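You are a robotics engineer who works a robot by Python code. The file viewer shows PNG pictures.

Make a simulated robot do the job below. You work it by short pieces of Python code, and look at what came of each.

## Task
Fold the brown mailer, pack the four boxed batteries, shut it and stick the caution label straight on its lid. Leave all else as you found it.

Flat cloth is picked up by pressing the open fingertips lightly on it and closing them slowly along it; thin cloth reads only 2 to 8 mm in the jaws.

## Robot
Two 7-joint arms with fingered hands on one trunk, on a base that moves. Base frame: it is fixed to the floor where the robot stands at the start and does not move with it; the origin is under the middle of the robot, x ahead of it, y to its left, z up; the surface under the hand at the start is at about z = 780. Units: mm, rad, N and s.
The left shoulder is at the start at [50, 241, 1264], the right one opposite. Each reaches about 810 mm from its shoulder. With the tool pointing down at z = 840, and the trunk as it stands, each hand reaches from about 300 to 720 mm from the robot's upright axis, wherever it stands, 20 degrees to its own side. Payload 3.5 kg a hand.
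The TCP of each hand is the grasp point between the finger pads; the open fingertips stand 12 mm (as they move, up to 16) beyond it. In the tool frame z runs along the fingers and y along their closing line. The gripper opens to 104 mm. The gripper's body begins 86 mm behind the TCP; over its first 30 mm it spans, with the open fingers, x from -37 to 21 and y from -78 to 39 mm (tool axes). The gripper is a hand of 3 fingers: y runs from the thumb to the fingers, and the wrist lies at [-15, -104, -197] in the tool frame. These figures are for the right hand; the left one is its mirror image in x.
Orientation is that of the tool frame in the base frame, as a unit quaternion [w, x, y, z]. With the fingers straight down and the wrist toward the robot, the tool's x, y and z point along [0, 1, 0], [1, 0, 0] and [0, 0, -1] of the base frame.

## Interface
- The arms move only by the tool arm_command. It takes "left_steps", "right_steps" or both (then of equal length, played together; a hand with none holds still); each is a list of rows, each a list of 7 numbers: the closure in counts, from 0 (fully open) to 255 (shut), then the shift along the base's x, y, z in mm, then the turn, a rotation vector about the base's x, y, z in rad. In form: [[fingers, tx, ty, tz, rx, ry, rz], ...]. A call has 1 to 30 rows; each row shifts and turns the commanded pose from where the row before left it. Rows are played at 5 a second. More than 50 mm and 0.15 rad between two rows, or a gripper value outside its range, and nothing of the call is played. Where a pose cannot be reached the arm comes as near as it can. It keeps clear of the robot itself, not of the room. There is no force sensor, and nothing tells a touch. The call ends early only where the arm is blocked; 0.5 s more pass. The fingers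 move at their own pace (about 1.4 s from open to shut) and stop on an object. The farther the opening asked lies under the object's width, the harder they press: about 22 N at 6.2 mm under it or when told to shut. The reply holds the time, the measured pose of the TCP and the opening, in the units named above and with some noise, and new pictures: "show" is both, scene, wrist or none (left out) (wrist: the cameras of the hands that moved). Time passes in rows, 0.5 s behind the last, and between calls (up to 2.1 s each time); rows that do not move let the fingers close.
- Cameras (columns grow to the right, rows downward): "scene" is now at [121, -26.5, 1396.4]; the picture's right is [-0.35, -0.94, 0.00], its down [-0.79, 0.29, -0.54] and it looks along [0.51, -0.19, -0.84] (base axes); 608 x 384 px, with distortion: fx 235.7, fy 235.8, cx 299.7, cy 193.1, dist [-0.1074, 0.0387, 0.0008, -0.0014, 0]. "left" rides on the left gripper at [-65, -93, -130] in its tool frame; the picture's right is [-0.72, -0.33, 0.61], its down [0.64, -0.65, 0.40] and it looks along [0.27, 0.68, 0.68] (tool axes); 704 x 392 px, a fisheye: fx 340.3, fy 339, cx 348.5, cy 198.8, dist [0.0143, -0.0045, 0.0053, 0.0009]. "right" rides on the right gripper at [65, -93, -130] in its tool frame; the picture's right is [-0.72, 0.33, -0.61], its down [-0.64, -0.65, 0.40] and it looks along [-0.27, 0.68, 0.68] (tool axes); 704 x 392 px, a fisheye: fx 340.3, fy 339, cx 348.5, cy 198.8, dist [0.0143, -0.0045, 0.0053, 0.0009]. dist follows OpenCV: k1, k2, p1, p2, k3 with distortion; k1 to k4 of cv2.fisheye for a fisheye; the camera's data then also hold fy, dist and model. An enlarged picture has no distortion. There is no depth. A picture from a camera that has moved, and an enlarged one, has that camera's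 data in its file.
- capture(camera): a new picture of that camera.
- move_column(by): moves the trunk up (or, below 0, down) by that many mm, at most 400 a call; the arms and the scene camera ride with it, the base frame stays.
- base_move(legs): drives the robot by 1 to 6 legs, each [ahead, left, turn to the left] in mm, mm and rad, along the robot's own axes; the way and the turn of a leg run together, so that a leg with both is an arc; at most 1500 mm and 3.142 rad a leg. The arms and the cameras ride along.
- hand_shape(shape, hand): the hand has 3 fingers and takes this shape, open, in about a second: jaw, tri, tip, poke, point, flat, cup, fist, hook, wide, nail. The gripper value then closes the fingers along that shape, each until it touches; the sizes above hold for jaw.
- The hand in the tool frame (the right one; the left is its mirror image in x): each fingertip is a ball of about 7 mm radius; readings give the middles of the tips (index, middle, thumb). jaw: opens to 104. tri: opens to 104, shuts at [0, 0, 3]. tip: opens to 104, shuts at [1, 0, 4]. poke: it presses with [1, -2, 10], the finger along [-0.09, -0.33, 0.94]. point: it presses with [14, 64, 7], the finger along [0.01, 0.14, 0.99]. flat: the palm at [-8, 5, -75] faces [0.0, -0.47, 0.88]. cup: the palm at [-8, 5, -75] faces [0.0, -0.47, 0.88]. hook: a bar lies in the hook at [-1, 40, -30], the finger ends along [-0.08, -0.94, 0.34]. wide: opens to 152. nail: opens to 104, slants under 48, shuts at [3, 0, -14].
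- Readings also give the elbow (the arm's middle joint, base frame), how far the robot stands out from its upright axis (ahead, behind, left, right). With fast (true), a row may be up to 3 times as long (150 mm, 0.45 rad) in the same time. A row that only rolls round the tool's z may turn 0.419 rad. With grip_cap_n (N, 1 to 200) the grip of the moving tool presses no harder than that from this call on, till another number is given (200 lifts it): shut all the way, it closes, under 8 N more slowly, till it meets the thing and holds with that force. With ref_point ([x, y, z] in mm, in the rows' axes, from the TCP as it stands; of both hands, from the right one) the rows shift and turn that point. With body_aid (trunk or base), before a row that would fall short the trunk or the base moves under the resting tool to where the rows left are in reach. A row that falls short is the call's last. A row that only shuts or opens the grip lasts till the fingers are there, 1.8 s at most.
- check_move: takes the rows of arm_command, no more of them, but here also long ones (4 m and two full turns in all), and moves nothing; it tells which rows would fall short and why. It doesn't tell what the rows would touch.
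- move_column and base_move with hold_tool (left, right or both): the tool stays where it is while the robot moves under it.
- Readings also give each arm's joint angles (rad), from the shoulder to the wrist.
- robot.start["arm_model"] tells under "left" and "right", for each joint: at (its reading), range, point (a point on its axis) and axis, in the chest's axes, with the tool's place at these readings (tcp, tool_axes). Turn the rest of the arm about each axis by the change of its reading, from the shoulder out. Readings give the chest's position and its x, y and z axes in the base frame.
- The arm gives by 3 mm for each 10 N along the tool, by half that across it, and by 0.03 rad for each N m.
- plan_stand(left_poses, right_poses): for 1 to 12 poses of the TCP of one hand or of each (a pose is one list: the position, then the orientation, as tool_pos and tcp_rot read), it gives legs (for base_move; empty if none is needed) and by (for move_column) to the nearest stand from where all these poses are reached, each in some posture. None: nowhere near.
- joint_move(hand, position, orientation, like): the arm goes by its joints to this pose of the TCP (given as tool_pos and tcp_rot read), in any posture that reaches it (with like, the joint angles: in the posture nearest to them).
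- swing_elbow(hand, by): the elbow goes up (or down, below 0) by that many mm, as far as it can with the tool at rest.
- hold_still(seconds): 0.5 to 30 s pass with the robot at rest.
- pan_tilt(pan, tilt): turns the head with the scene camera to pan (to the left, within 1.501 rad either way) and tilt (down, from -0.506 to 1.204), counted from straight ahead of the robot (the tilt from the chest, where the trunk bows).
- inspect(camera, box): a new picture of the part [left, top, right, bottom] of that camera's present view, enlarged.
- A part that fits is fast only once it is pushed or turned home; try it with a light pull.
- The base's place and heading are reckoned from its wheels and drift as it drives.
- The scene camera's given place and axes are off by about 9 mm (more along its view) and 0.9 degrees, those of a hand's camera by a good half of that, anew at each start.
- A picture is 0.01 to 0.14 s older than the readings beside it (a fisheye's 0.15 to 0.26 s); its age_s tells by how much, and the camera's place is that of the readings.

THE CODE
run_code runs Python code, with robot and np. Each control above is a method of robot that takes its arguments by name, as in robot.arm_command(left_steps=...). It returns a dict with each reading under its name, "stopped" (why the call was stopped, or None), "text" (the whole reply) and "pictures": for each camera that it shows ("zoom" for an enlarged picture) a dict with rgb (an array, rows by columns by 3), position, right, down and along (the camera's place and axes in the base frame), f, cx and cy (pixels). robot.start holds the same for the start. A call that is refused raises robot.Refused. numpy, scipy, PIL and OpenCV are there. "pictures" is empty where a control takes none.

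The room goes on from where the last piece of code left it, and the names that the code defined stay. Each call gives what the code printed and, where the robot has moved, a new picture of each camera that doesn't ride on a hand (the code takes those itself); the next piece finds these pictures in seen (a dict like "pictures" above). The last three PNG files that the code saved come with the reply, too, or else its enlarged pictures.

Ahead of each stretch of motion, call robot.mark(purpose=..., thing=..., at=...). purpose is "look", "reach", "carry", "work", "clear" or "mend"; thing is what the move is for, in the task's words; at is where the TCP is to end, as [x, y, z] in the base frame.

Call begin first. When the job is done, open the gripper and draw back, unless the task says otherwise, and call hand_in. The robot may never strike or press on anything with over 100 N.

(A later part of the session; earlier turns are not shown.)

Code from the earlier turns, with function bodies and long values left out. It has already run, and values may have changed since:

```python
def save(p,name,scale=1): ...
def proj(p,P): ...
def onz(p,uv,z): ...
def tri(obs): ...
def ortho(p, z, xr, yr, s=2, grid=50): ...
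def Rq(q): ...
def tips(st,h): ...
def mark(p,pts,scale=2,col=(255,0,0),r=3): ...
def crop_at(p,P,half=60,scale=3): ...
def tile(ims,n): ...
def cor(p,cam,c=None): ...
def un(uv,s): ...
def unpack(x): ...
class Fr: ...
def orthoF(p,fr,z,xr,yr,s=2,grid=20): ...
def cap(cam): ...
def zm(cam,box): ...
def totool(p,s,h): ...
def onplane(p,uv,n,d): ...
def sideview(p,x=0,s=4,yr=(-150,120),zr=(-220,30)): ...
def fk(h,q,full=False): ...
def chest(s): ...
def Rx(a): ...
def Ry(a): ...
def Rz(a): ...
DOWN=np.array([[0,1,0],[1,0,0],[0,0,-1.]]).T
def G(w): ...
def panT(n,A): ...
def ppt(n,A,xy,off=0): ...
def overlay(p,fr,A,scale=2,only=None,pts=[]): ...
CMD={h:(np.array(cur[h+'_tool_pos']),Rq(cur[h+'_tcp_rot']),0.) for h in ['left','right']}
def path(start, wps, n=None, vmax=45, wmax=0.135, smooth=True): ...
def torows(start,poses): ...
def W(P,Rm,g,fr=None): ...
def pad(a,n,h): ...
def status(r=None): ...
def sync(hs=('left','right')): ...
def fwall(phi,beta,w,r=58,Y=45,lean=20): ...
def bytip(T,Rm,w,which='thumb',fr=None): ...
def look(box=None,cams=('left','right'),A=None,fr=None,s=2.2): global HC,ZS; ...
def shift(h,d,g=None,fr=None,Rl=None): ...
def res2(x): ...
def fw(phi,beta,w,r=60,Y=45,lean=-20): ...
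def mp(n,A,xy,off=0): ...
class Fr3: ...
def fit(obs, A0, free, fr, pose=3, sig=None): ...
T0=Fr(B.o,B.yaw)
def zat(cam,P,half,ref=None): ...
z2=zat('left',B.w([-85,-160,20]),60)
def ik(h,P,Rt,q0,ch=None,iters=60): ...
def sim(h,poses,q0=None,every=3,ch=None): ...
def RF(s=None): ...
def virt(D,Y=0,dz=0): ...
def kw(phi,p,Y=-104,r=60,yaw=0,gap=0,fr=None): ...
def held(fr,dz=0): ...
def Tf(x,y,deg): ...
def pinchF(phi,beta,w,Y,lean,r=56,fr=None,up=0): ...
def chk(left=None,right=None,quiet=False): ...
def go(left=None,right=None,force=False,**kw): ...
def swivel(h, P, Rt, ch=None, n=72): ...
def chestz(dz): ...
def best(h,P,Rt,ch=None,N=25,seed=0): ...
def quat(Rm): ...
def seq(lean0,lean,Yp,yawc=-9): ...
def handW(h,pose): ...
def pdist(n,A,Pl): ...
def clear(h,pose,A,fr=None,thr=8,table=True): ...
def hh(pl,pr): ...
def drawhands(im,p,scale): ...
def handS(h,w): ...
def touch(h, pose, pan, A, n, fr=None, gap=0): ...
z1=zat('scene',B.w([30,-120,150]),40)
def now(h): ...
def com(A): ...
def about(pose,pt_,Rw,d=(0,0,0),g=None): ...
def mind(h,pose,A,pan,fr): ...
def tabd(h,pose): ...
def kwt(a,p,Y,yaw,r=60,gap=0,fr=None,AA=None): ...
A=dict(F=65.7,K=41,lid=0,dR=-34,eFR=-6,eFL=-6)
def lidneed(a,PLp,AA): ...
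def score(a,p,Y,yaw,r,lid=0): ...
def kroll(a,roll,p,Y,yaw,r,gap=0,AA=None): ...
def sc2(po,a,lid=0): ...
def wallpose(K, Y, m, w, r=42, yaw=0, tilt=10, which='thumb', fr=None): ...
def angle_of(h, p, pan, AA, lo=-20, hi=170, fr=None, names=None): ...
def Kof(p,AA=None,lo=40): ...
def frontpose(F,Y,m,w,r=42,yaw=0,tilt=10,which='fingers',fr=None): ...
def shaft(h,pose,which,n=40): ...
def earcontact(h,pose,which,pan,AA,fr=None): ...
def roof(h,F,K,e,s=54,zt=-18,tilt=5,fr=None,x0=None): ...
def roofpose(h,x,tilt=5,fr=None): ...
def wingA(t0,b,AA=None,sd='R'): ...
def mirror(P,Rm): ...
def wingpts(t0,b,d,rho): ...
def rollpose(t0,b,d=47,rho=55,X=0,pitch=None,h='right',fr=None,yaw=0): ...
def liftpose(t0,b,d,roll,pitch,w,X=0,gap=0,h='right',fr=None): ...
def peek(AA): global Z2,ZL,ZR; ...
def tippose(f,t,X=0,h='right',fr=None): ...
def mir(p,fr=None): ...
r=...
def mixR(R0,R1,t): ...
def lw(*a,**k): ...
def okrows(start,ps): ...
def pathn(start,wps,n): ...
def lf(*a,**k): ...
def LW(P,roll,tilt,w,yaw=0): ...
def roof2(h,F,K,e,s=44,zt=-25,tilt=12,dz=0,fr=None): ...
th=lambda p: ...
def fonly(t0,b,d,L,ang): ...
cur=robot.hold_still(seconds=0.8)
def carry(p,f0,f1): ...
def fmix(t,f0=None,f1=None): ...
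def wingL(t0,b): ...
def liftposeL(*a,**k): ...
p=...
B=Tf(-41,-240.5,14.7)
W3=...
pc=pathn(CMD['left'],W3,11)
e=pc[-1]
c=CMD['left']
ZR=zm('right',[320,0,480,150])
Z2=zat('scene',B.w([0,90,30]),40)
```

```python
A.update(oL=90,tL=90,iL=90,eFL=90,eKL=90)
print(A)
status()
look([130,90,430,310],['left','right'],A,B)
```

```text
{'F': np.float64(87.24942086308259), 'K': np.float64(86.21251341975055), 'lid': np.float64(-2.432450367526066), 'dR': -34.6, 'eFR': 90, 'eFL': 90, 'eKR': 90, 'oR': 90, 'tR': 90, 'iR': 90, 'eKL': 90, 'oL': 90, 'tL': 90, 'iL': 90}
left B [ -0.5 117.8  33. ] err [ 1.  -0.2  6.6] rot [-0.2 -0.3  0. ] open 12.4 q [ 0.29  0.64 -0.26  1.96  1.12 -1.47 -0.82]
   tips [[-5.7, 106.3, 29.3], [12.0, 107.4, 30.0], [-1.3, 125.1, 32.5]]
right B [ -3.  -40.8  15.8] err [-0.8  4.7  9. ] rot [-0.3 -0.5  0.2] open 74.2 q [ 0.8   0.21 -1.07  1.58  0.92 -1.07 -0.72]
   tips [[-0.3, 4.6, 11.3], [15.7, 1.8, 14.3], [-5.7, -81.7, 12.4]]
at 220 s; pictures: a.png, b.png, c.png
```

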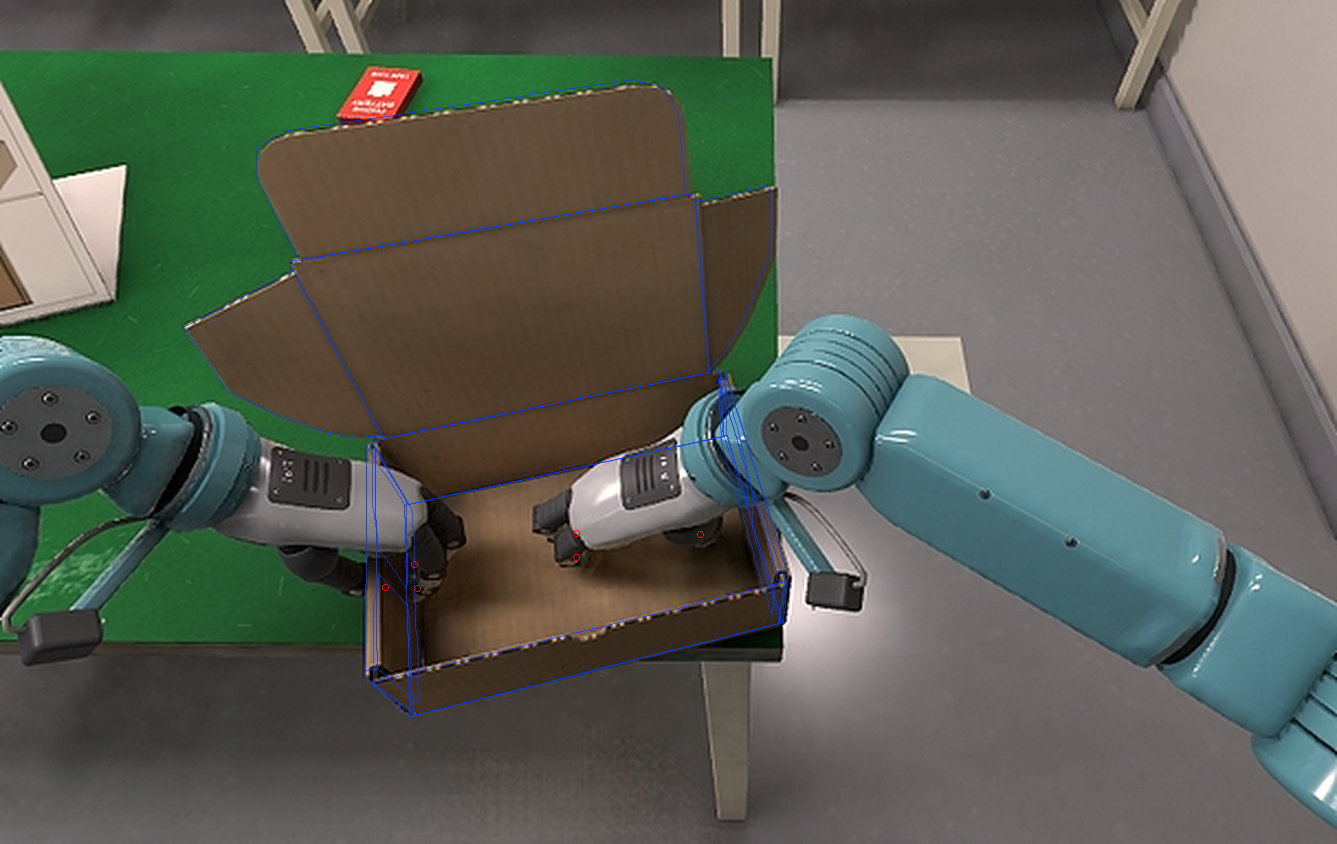

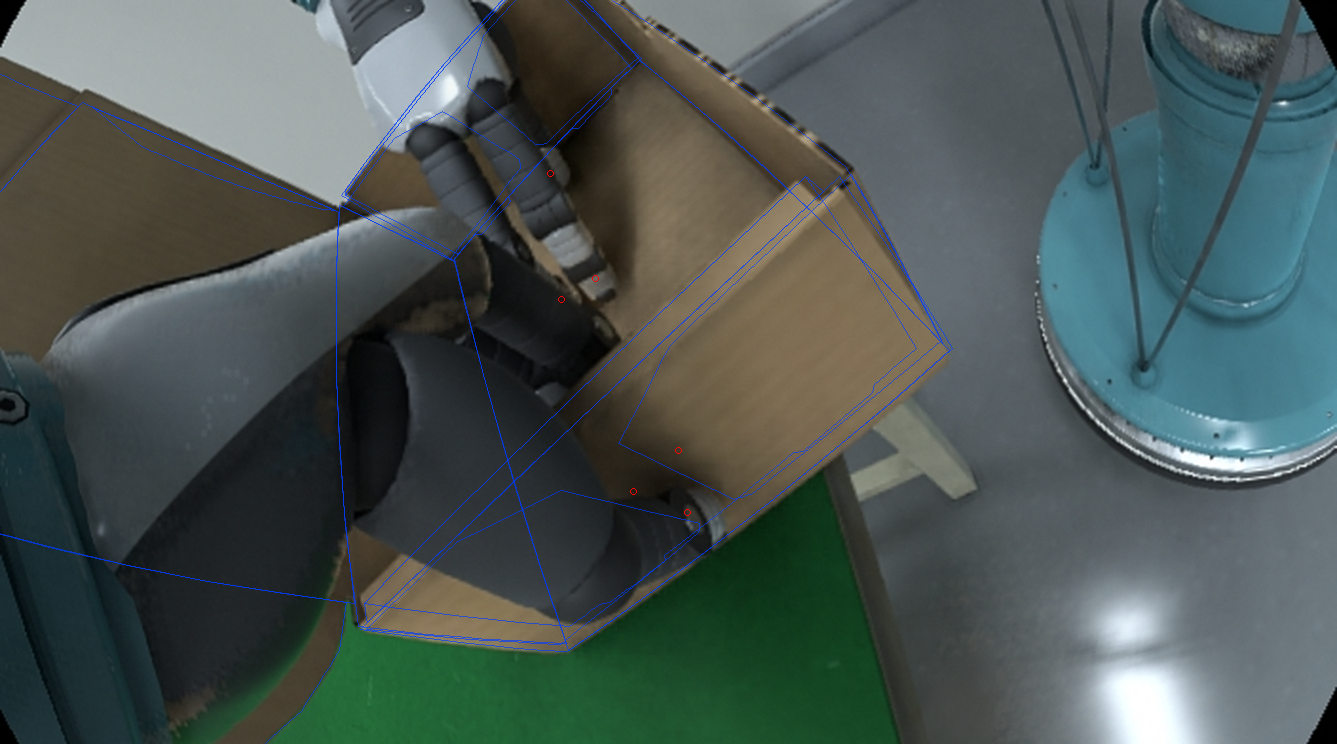

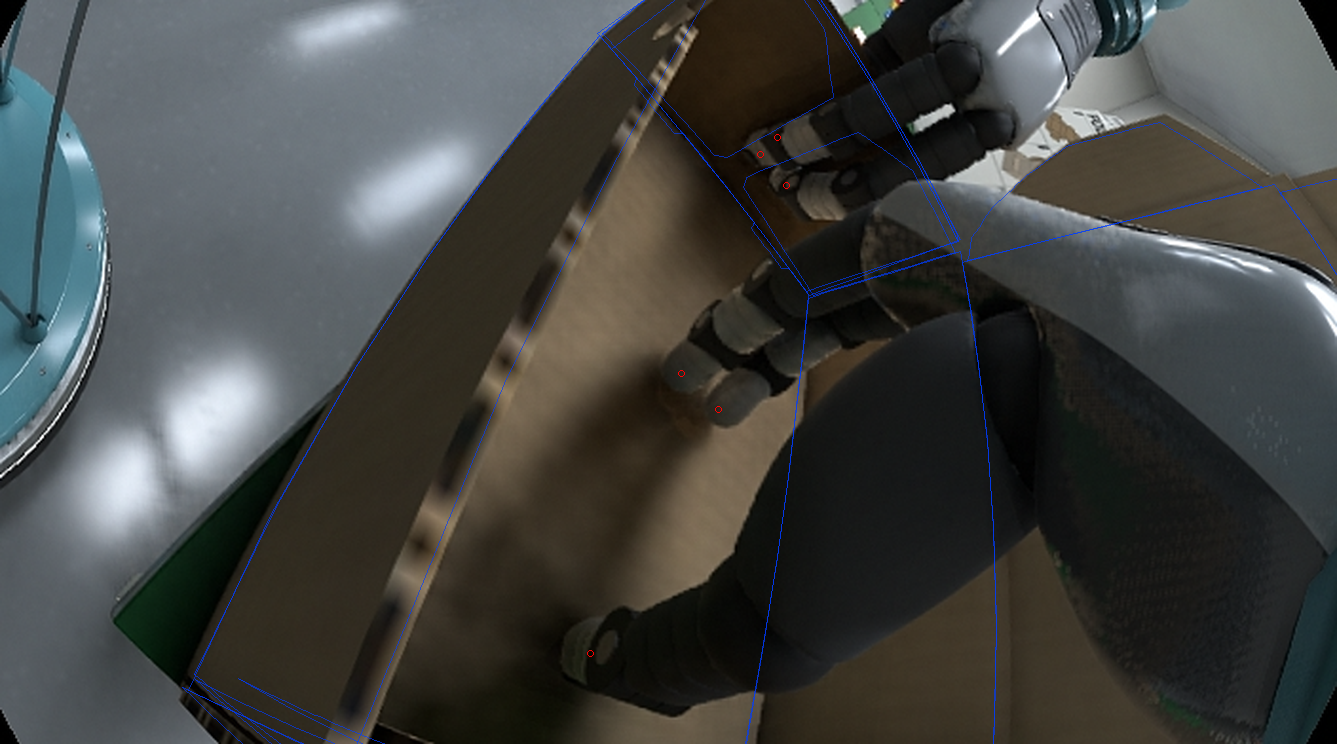

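```python
r=robot.capture('scene')
print(r['text'][:2500])
z1=zat('right',B.w([-35,113,3]),45)
z2=zat('scene',B.w([0,113,20]),30)
save(z1,'a.png'); save(z2,'b.png')
import PIL.Image as I
p=cap('scene'); save(p,'c.png',2.2)
```

```text
Traceback (most recent call last):
  File "code137", line 1, in <module>
    r=robot.capture('scene')
TypeError: Robot.__getattr__.<locals>.call() takes 0 positional arguments but 1 was given
at 220 s; pictures: none, as the robot has not moved
```

```python
r=robot.capture(camera='scene')
print(r['text'][:2500])
print([k for k in r])
z1=zat('right',B.w([-35,113,3]),45)
z2=zat('scene',B.w([0,113,20]),30)
save(z1,'a.png'); save(z2,'b.png')
p=cap('scene'); save(p,'c.png',2.2)
```

```text
taken
['stopped', 'text', 'taken', 'pictures']
at 220 s; pictures: a.png, b.png, c.png
```

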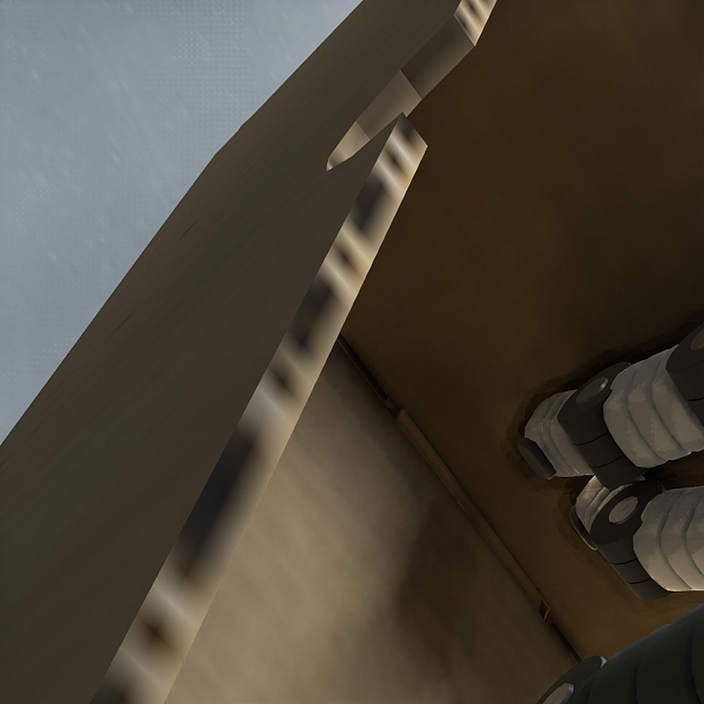

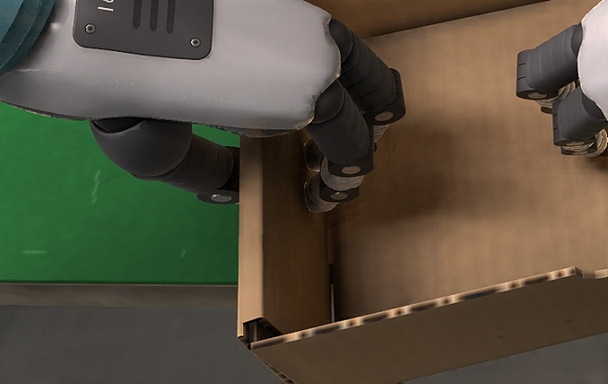

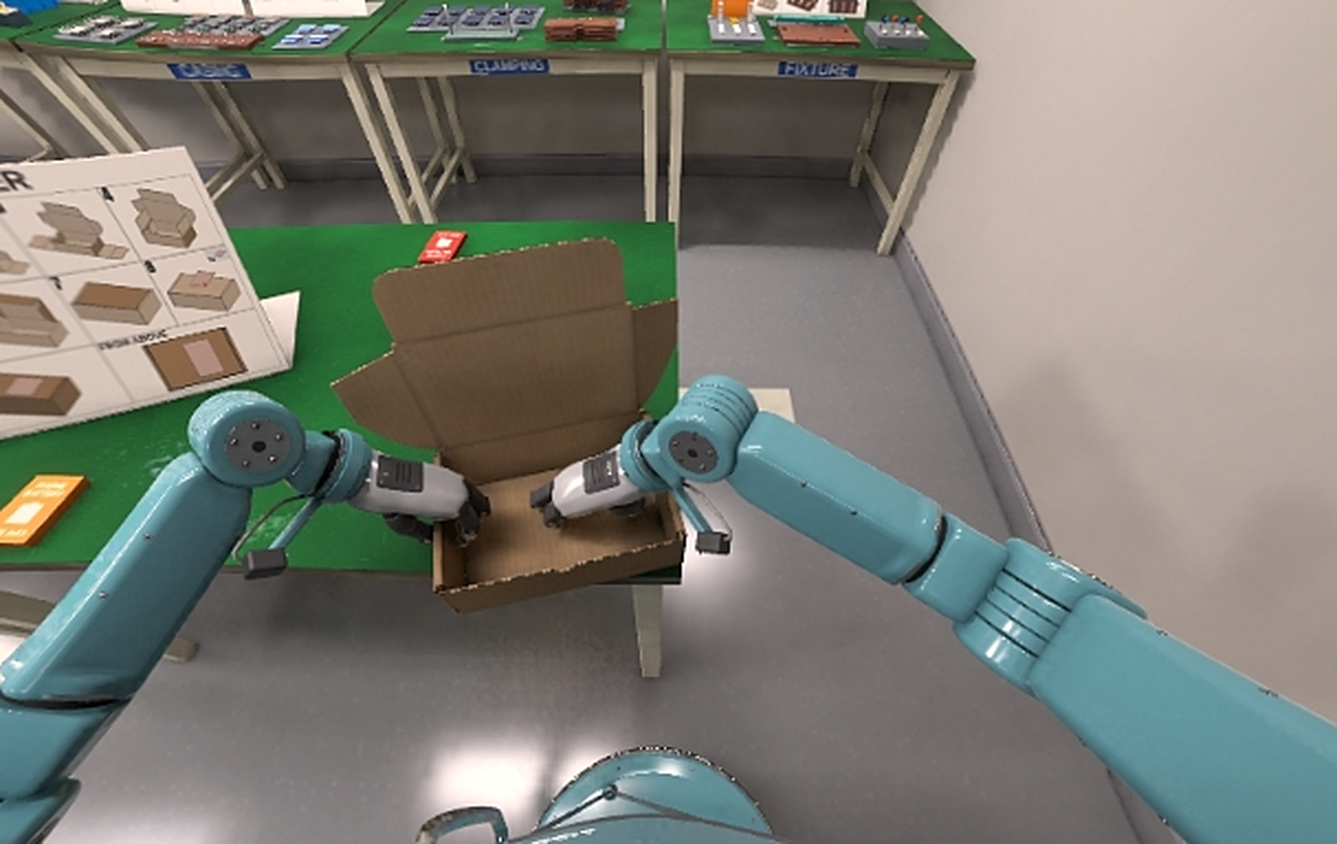

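```python
for uv in [(895,245),(1040,560),(790,390),(795,420),(683,390),(650,672),(885,252),(672,245)]:
    print(uv, np.round(T0.l(onz(p,un(uv,2.2),0))))
print({k:v for k,v in cur.items() if k not in ('text','pictures')})
print(cur['text'][:1500])
print(CMD['left'][0],B.l(CMD['left'][0]),CMD['right'][2])
```

```text
(895, 245) [ 1676. -1410.  -780.]
(1040, 560) [  208. -1428.  -780.]
(790, 390) [ 821. -795. -780.]
(795, 420) [ 695. -793. -780.]
(683, 390) [ 818. -433. -780.]
(650, 672) [ -60. -333. -780.]
(885, 252) [ 1620. -1347.  -780.]
(672, 245) [1639. -408. -780.]
{'stopped': None, 'time_s': 220.2, 'left_tool_pos': [224.4, -577.9, 813.0], 'left_tcp_rot': [-0.03, 0.999, 0.018, 0.002], 'left_opening': 12.4, 'left_shape': 'jaw', 'left_fingertips': [[-5.2, 11.7, 3.0], [12.5, 10.6, 2.4], [-0.8, -7.2, 0.9]], 'left_joint angles': [0.29, 0.639, -0.26, 1.957, 1.122, -1.471, -0.817], 'left_elbow': [12.6, -329.5, 956.9], 'right_tool_pos': [227.5, -736.5, 795.8], 'right_tcp_rot': [0.11, 0.066, 0.992, 0.004], 'right_opening': 74.2, 'right_shape': 'jaw', 'right_fingertips': [[5.9, 45.1, 4.3], [-10.6, 45.0, 4.9], [-3.4, -40.9, 3.3]], 'right_joint angles': [0.805, 0.213, -1.073, 1.578, 0.925, -1.068, -0.721], 'right_elbow': [-12.9, -1038.6, 963.8], "left joints allow a turn about the tool's z of": [2.967, -1.92], 'trunk travel left (down, up)': [-289.0, 465.0], 'robot x, y, heading': [-210.0, -705.0, -0.221], 'stands out': [472.0, 240.0, 489.0, 348.0], 'chest position': [-165.0, -713.9, 1196.8], 'chest axes': [[0.9663, -0.2202, -0.1336], [0.2222, 0.975, -0.0001], [0.1303, -0.0296, 0.991]], 'head pan, tilt': [-0.002, 0.948]}
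time_s: 220.2
left_tool_pos: [224.4, -577.9, 813.0]
left_tcp_rot: [-0.03, 0.999, 0.018, 0.002]
left_opening: 12.4
left_shape: jaw
left_fingertips: [[-5.2, 11.7, 3.0], [12.5, 10.6, 2.4], [-0.8, -7.2, 0.9]]
left_joint angles: [0.29, 0.639, -0.26, 1.957, 1.122, -1.471, -0.817]
left_elbow: [12.6, -329.5, 956.9]
right_tool_pos: [227.5, -736.5, 795.8]
right_tcp_rot: [0.11, 0.066, 0.992, 0.004]
right_opening: 74.2
right_shape: jaw
right_fingertips: [[5.9, 45.1, 4.3], [-10.6, 45.0, 4.9], [-3.4, -40.9, 3.3]]
right_joint angles: [0.805, 0.213, -1.073, 1.578, 0.925, -1.068, -0.721]
right_elbow: [-12.9, -1038.6, 963.8]
left joints allow a turn about the tool's z of: [2.967, -1.92]
trunk travel left (down, up): [-289.0, 465.0]
robot x, y, heading: [-210.0, -705.0, -0.221]
stands out: [472.0, 240.0, 489.0, 348.0]
chest position: [-165.0, -713.9, 1196.8]
chest axes: [[0.9663, -0.2202, -0.1336], [0.2222, 0.975, -0.0001], [0.1303, -0.0296, 0.991]]
head pan, tilt: [-0.002, 0.948]
[ 223.3835 -577.7807  806.4216] [ -1.5    117.998   26.4216] 64.0
at 220 s; pictures: none, as the robot has not moved
```

```python
Rf=RF()
print(Rf.o,Rf.yaw, T0.l(Rf.o))
print(DOWN)
L0=CMD['left']; R0=CMD['right']
print(np.round(B.R.T@L0[1],2), np.round(B.R.T@R0[1],2))
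B1=Tf(20,-190,8)
Lneut=(B.w([-1,118,34.5]),L0[1],255)
Rup=(B.w([-8,-45,125]),R0[1],G(78))
Rtrav=(T0.w([-135,-568,150]),T0.R@DOWN,G(84))
Lp1=pathn(L0,[Lneut],3); Rp1=pathn(R0,[Rup],3)
Rp2=pathn(Rup,[Rtrav],13)
n=len(Rp2)
def ease(t): return 3*t*t-2*t**3
Lp2=[carry(Lneut,B,fmix(ease(min(1,(i+1)/10)),B,B1)) for i in range(n)]
print(len(Lp1),len(Rp1),n)
LL=Lp1+Lp2; RR=Rp1+Rp2
sim('left',LL); sim('right',RR)
chk(LL,RR)
for q in RR[1::2]: print(clear('right',q,A,B))
```

```text
[-210. -705.    0.] -0.221 [-467.2401 -346.0676 -780.    ]
[[ 0.  1.  0.]
 [ 1.  0.  0.]
 [ 0.  0. -1.]]
[[ 1.    0.   -0.  ]
 [ 0.   -1.    0.06]
 [ 0.   -0.06 -1.  ]] [[-0.96  0.17  0.21]
 [ 0.17  0.99 -0.01]
 [-0.21  0.03 -0.98]]
3 3 13
0 [ 0.29  0.63 -0.27  1.95  1.12 -1.47 -0.82] err 0.000 reach 374
3 [ 0.3   0.64 -0.26  1.95  1.13 -1.48 -0.82] err 0.000 reach 375
6 [ 0.39  0.64 -0.27  1.82  1.18 -1.5  -0.92] err 0.000 reach 402
9 [ 0.51  0.63 -0.29  1.63  1.23 -1.54 -1.07] err 0.000 reach 440
12 [ 0.57  0.62 -0.31  1.53  1.24 -1.56 -1.15] err 0.000 reach 459
15 [ 0.57  0.62 -0.31  1.53  1.24 -1.56 -1.15] err 0.000 reach 459
0 [ 0.84  0.23 -1.05  1.65  0.95 -1.14 -0.67] err 0.000 reach 436
3 [ 0.9   0.29 -0.96  1.91  0.93 -1.33 -0.38] err 0.000 reach 382
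6 [ 0.75  0.46 -0.87  2.22  0.72 -1.42  0.02] err 0.000 reach 311
9 [ 0.59  0.6  -0.76  2.45  0.55 -1.55  0.36] err 0.000 reach 252
11 [ 0.49  0.68 -0.67  2.51  0.47 -1.65  0.57] err 0.108 reach 235
12 [ 0.43  0.72 -0.61  2.51  0.44 -1.69  0.67] err 0.208 reach 235
13 [ 0.37  0.77 -0.55  2.51  0.43 -1.74  0.76] err 0.298 reach 235
14 [ 0.3   0.81 -0.48  2.51  0.42 -1.78  0.86] err 0.376 reach 235
15 [ 0.23  0.86 -0.39  2.51  0.42 -1.82  0.96] err 0.440 reach 235
16 rows: ['right hand would fall short: row 11, 12, 13, 14, 15, 16 (row 11: joint 4 at its end (1 is at the shoulder); short by 5.0 mm and 0.017 rad; the last pose is in reach with the trunk moved by 100.0 mm; with body_aid the robot looks for a place from which the rows are in reach)']
[]
[]
[]
[]
[]
[]
[]
[]
at 220 s; pictures: scene
```

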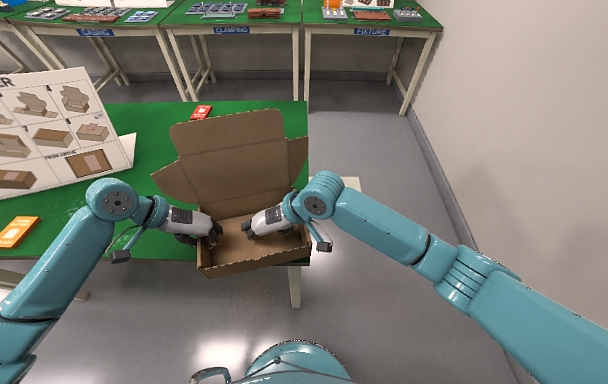

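```python
Rtrav=(T0.w([-25,-520,140]),T0.R@DOWN,G(84))
Rp2=pathn(Rup,[Rtrav],13)
n=len(Rp2)
Lp2=[carry(Lneut,B,fmix(ease(min(1,(i+1)/11)),B,B1)) for i in range(n)]
LL=Lp1+Lp2; RR=Rp1+Rp2
sim('right',RR)
res=chk(LL,RR)
for i,q in enumerate(RR): 
    fr=B if i<3 else fmix(ease(min(1,(i-2)/11)),B,B1)
    print(i,clear('right',q,A,fr),end='; ')
print(res)
```

```text
0 [ 0.84  0.23 -1.05  1.65  0.95 -1.14 -0.67] err 0.000 reach 436
3 [ 0.91  0.28 -0.96  1.87  0.94 -1.32 -0.4 ] err 0.000 reach 391
6 [ 0.8   0.4  -0.88  2.07  0.74 -1.38 -0.04] err 0.000 reach 347
9 [ 0.71  0.47 -0.78  2.2   0.56 -1.49  0.28] err 0.000 reach 315
12 [ 0.63  0.52 -0.68  2.28  0.42 -1.65  0.56] err 0.000 reach 295
15 [ 0.58  0.53 -0.58  2.31  0.33 -1.82  0.79] err 0.000 reach 288
16 rows: ['every row is in reach']
0 []; 1 []; 2 []; 3 []; 4 []; 5 []; 6 []; 7 []; 8 []; 9 []; 10 []; 11 []; 12 []; 13 []; 14 []; 15 []; True
at 220 s; pictures: scene
```

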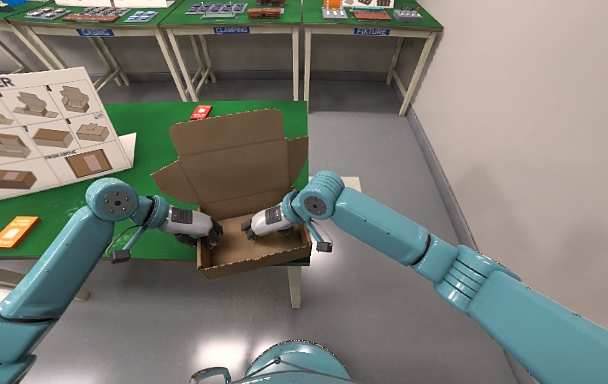

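```python
robot.mark(purpose='carry',thing='brown mailer',at=[float(v) for v in LL[-1][0]])
r=go(LL,RR)
status()
look([130,90,430,310],['left'],A,Tf(20,-190,2))
```

```text
left B [ 86.1 150.3  34.8] err [ 1.5 -0.4  0.3] rot [0.2 0.  0.1] open 10.9 q [ 0.58  0.63 -0.31  1.53  1.24 -1.56 -1.14]
   tips [[79.7, 141.8, 31.2], [96.7, 137.1, 30.7], [88.0, 157.9, 34.8]]
right B [ -56.1 -274.2  138.9] err [-0.6  0.2 -1.1] rot [ 0.2 -0.  -0.2] open 84.4 q [ 0.57  0.52 -0.57  2.33  0.31 -1.83  0.79]
   tips [[-7.1, -280.8, 135.1], [-12.5, -297.6, 135.3], [-104.2, -261.8, 135.9]]
left B [ 86.1 150.3  34.8] err [ 1.5 -0.4  0.3] rot [0.2 0.  0.1] open 10.9 q [ 0.58  0.63 -0.31  1.53  1.24 -1.56 -1.14]
   tips [[79.7, 141.8, 31.2], [96.7, 137.1, 30.7], [88.0, 157.9, 34.8]]
right B [ -56.1 -274.2  138.9] err [-0.6  0.2 -1.1] rot [ 0.2 -0.  -0.2] open 84.4 q [ 0.57  0.52 -0.57  2.33  0.31 -1.83  0.79]
   tips [[-7.1, -280.8, 135.1], [-12.5, -297.6, 135.3], [-104.2, -261.8, 135.9]]
at 224 s; pictures: scene, a.png, b.png
```

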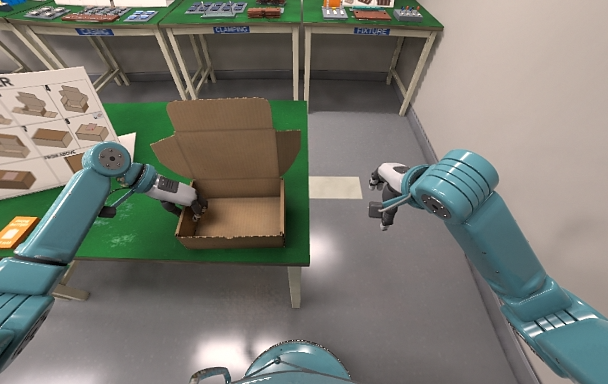

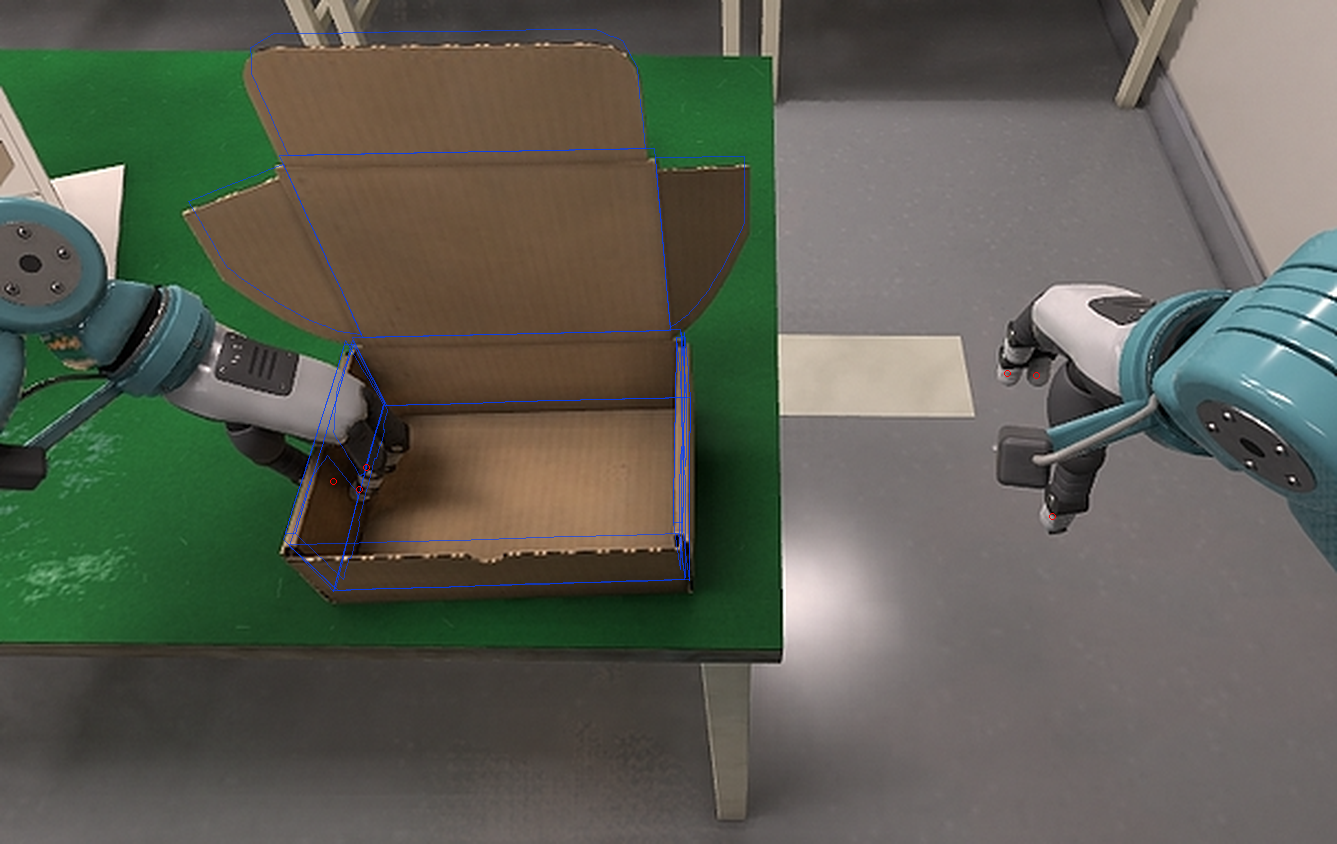

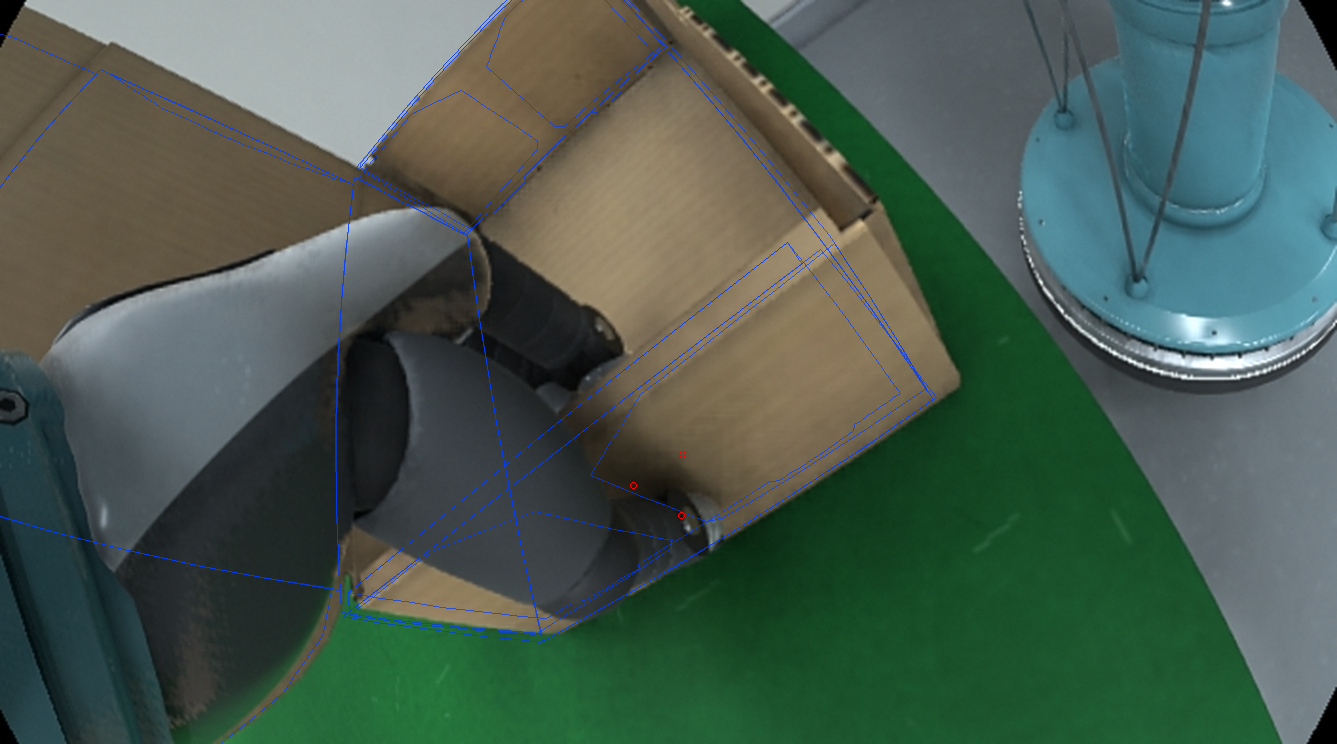

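```python
B=Tf(10,-189,1.5)
L0=CMD['left']
p1=(L0[0],L0[1],G(50))
p2=(L0[0]+np.array([0,0,25.]),L0[1],G(70))
robot.mark(purpose='clear',thing='left side wall of the mailer',at=[float(v) for v in p2[0]])
r=go([p1,p2],None)
look([130,90,430,310],['left','right'],A,B)
```

```text
left B [ -2.8 116.1  59.1] err [ 1.6  0.2 -0.4] rot [0.3 0.1 0.1] open 67.9 q [ 0.6   0.65 -0.3   1.58  1.27 -1.6  -1.09]
   tips [[-3.6, 73.8, 51.6], [12.8, 76.0, 51.7], [-7.9, 159.9, 59.2]]
right B [ -44.2 -329.8  138.8] err [-0.6  0.1 -1.2] rot [ 0.2  0.  -0.1] open 84.4 q [ 0.57  0.52 -0.57  2.32  0.31 -1.83  0.79]
   tips [[4.9, -324.9, 135.0], [3.5, -342.6, 135.2], [-93.9, -328.8, 135.8]]
at 227 s; pictures: scene, a.png, b.png, c.png
```

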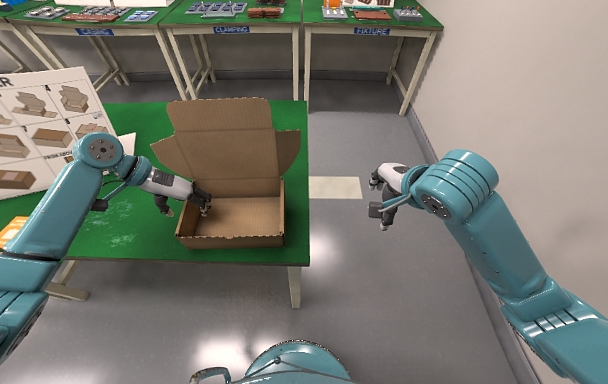

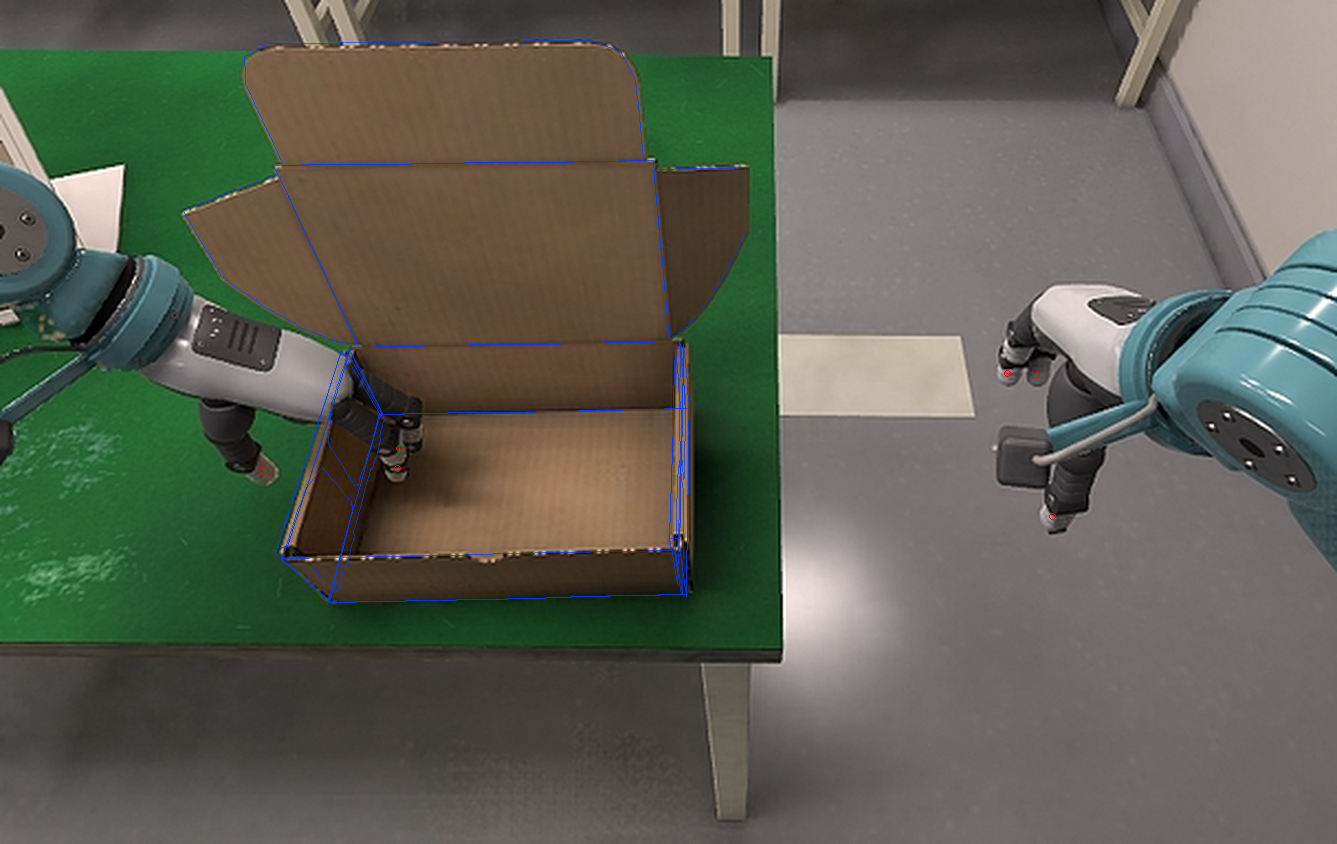

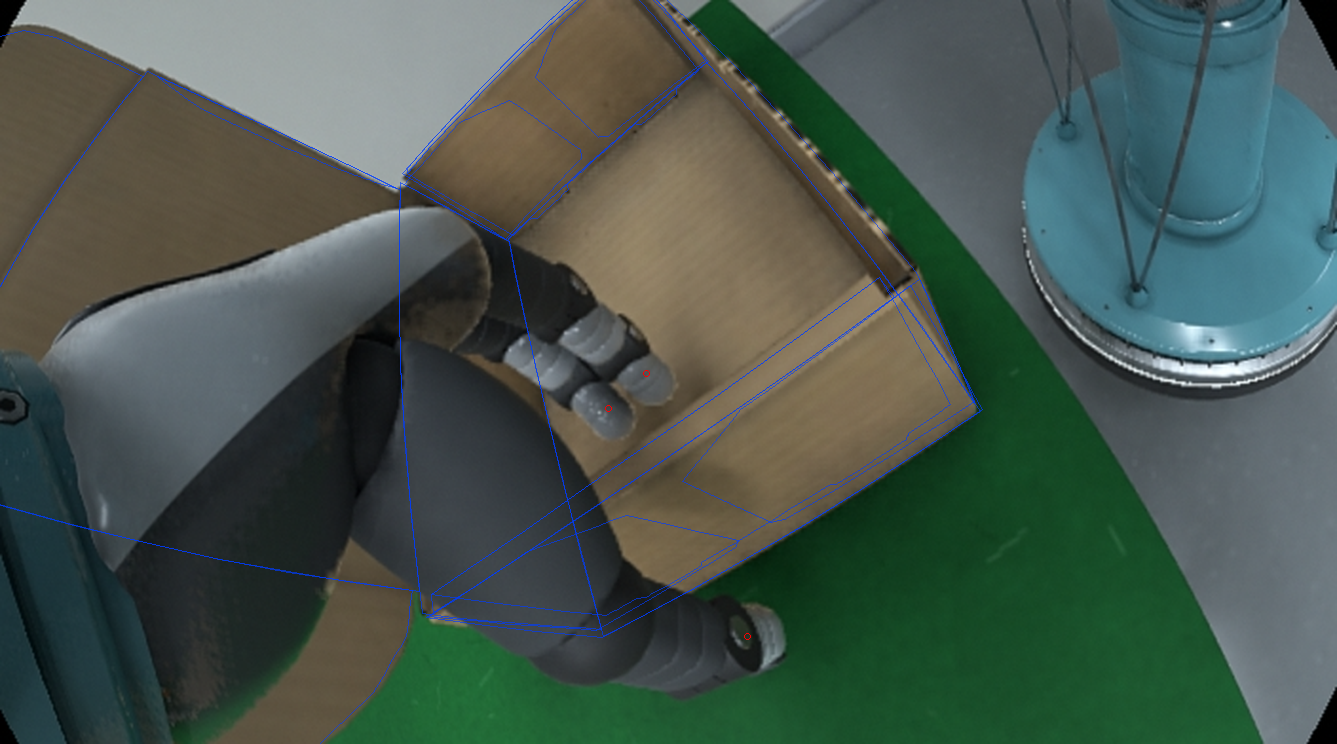

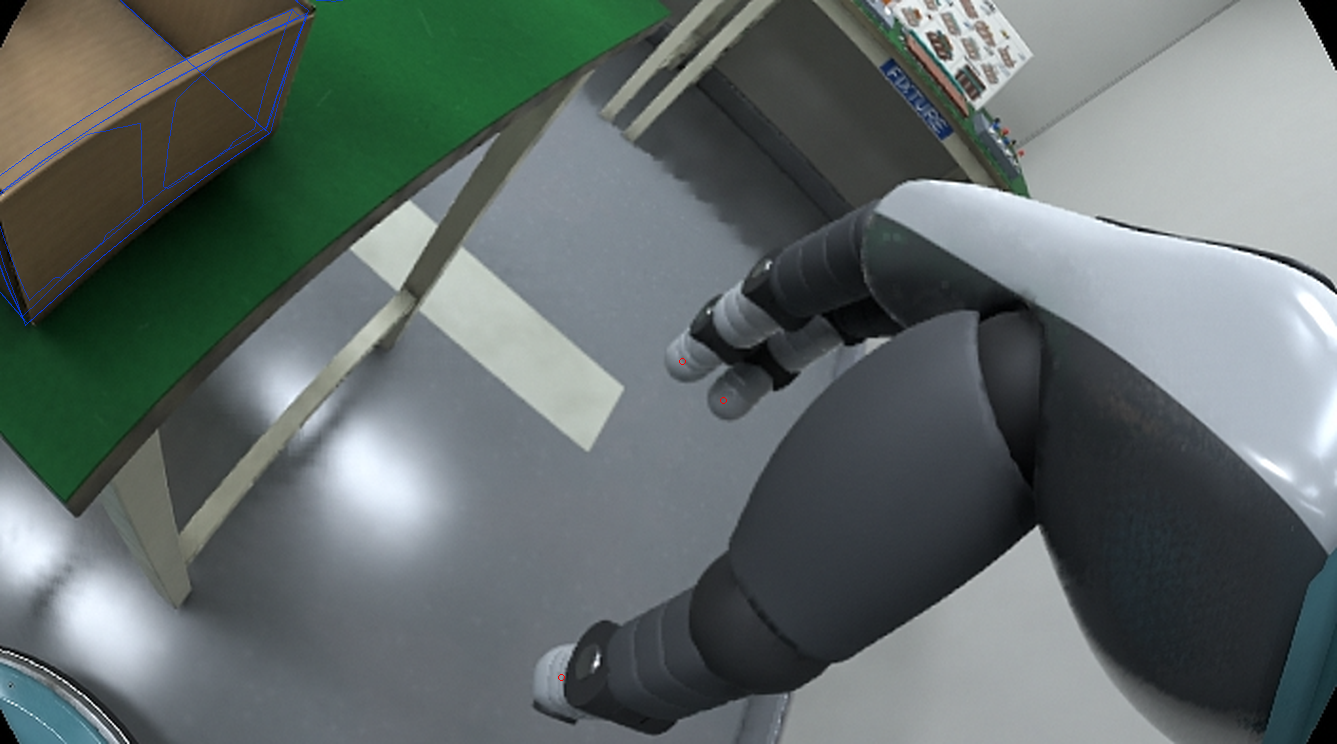

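```python
z1=zat('scene',B.w([-5,112,10]),24)
z2=zat('scene',B.w([0,-114,10]),24)
z3=zat('left',B.w([0,-114,5]),60)
pts=[B.w([x,y,2]) for x in (-50,-25,0,25,50) for y in (115.5,110,105)]
def marks(z,pts,name,s=2.2,gain=1.0):
    import cv2
    im=cv2.resize(np.clip(z['rgb']*gain,0,255).astype(np.uint8),None,fx=s,fy=s,interpolation=cv2.INTER_CUBIC)
    for P in pts:
        uv=np.array(proj(z,P)).ravel()
        u,v=(uv[:2]+0.5)*s-0.5
        cv2.circle(im,(int(round(u)),int(round(v))),2,(255,0,0),-1)
    I.fromarray(im).save(name)
import PIL.Image as I
marks(z1,pts,'a.png',gain=2.0)
marks(z2,[B.w([x,-115.5,2]) for x in (-50,-25,0,25,50)],'b.png',gain=1.3)
marks(z3,[B.w([x,-115.5,2]) for x in (-50,-25,0,25,50)],'c.png',s=1.5,gain=1.3)
```

```text
at 227 s; pictures: a.png, b.png, c.png
```

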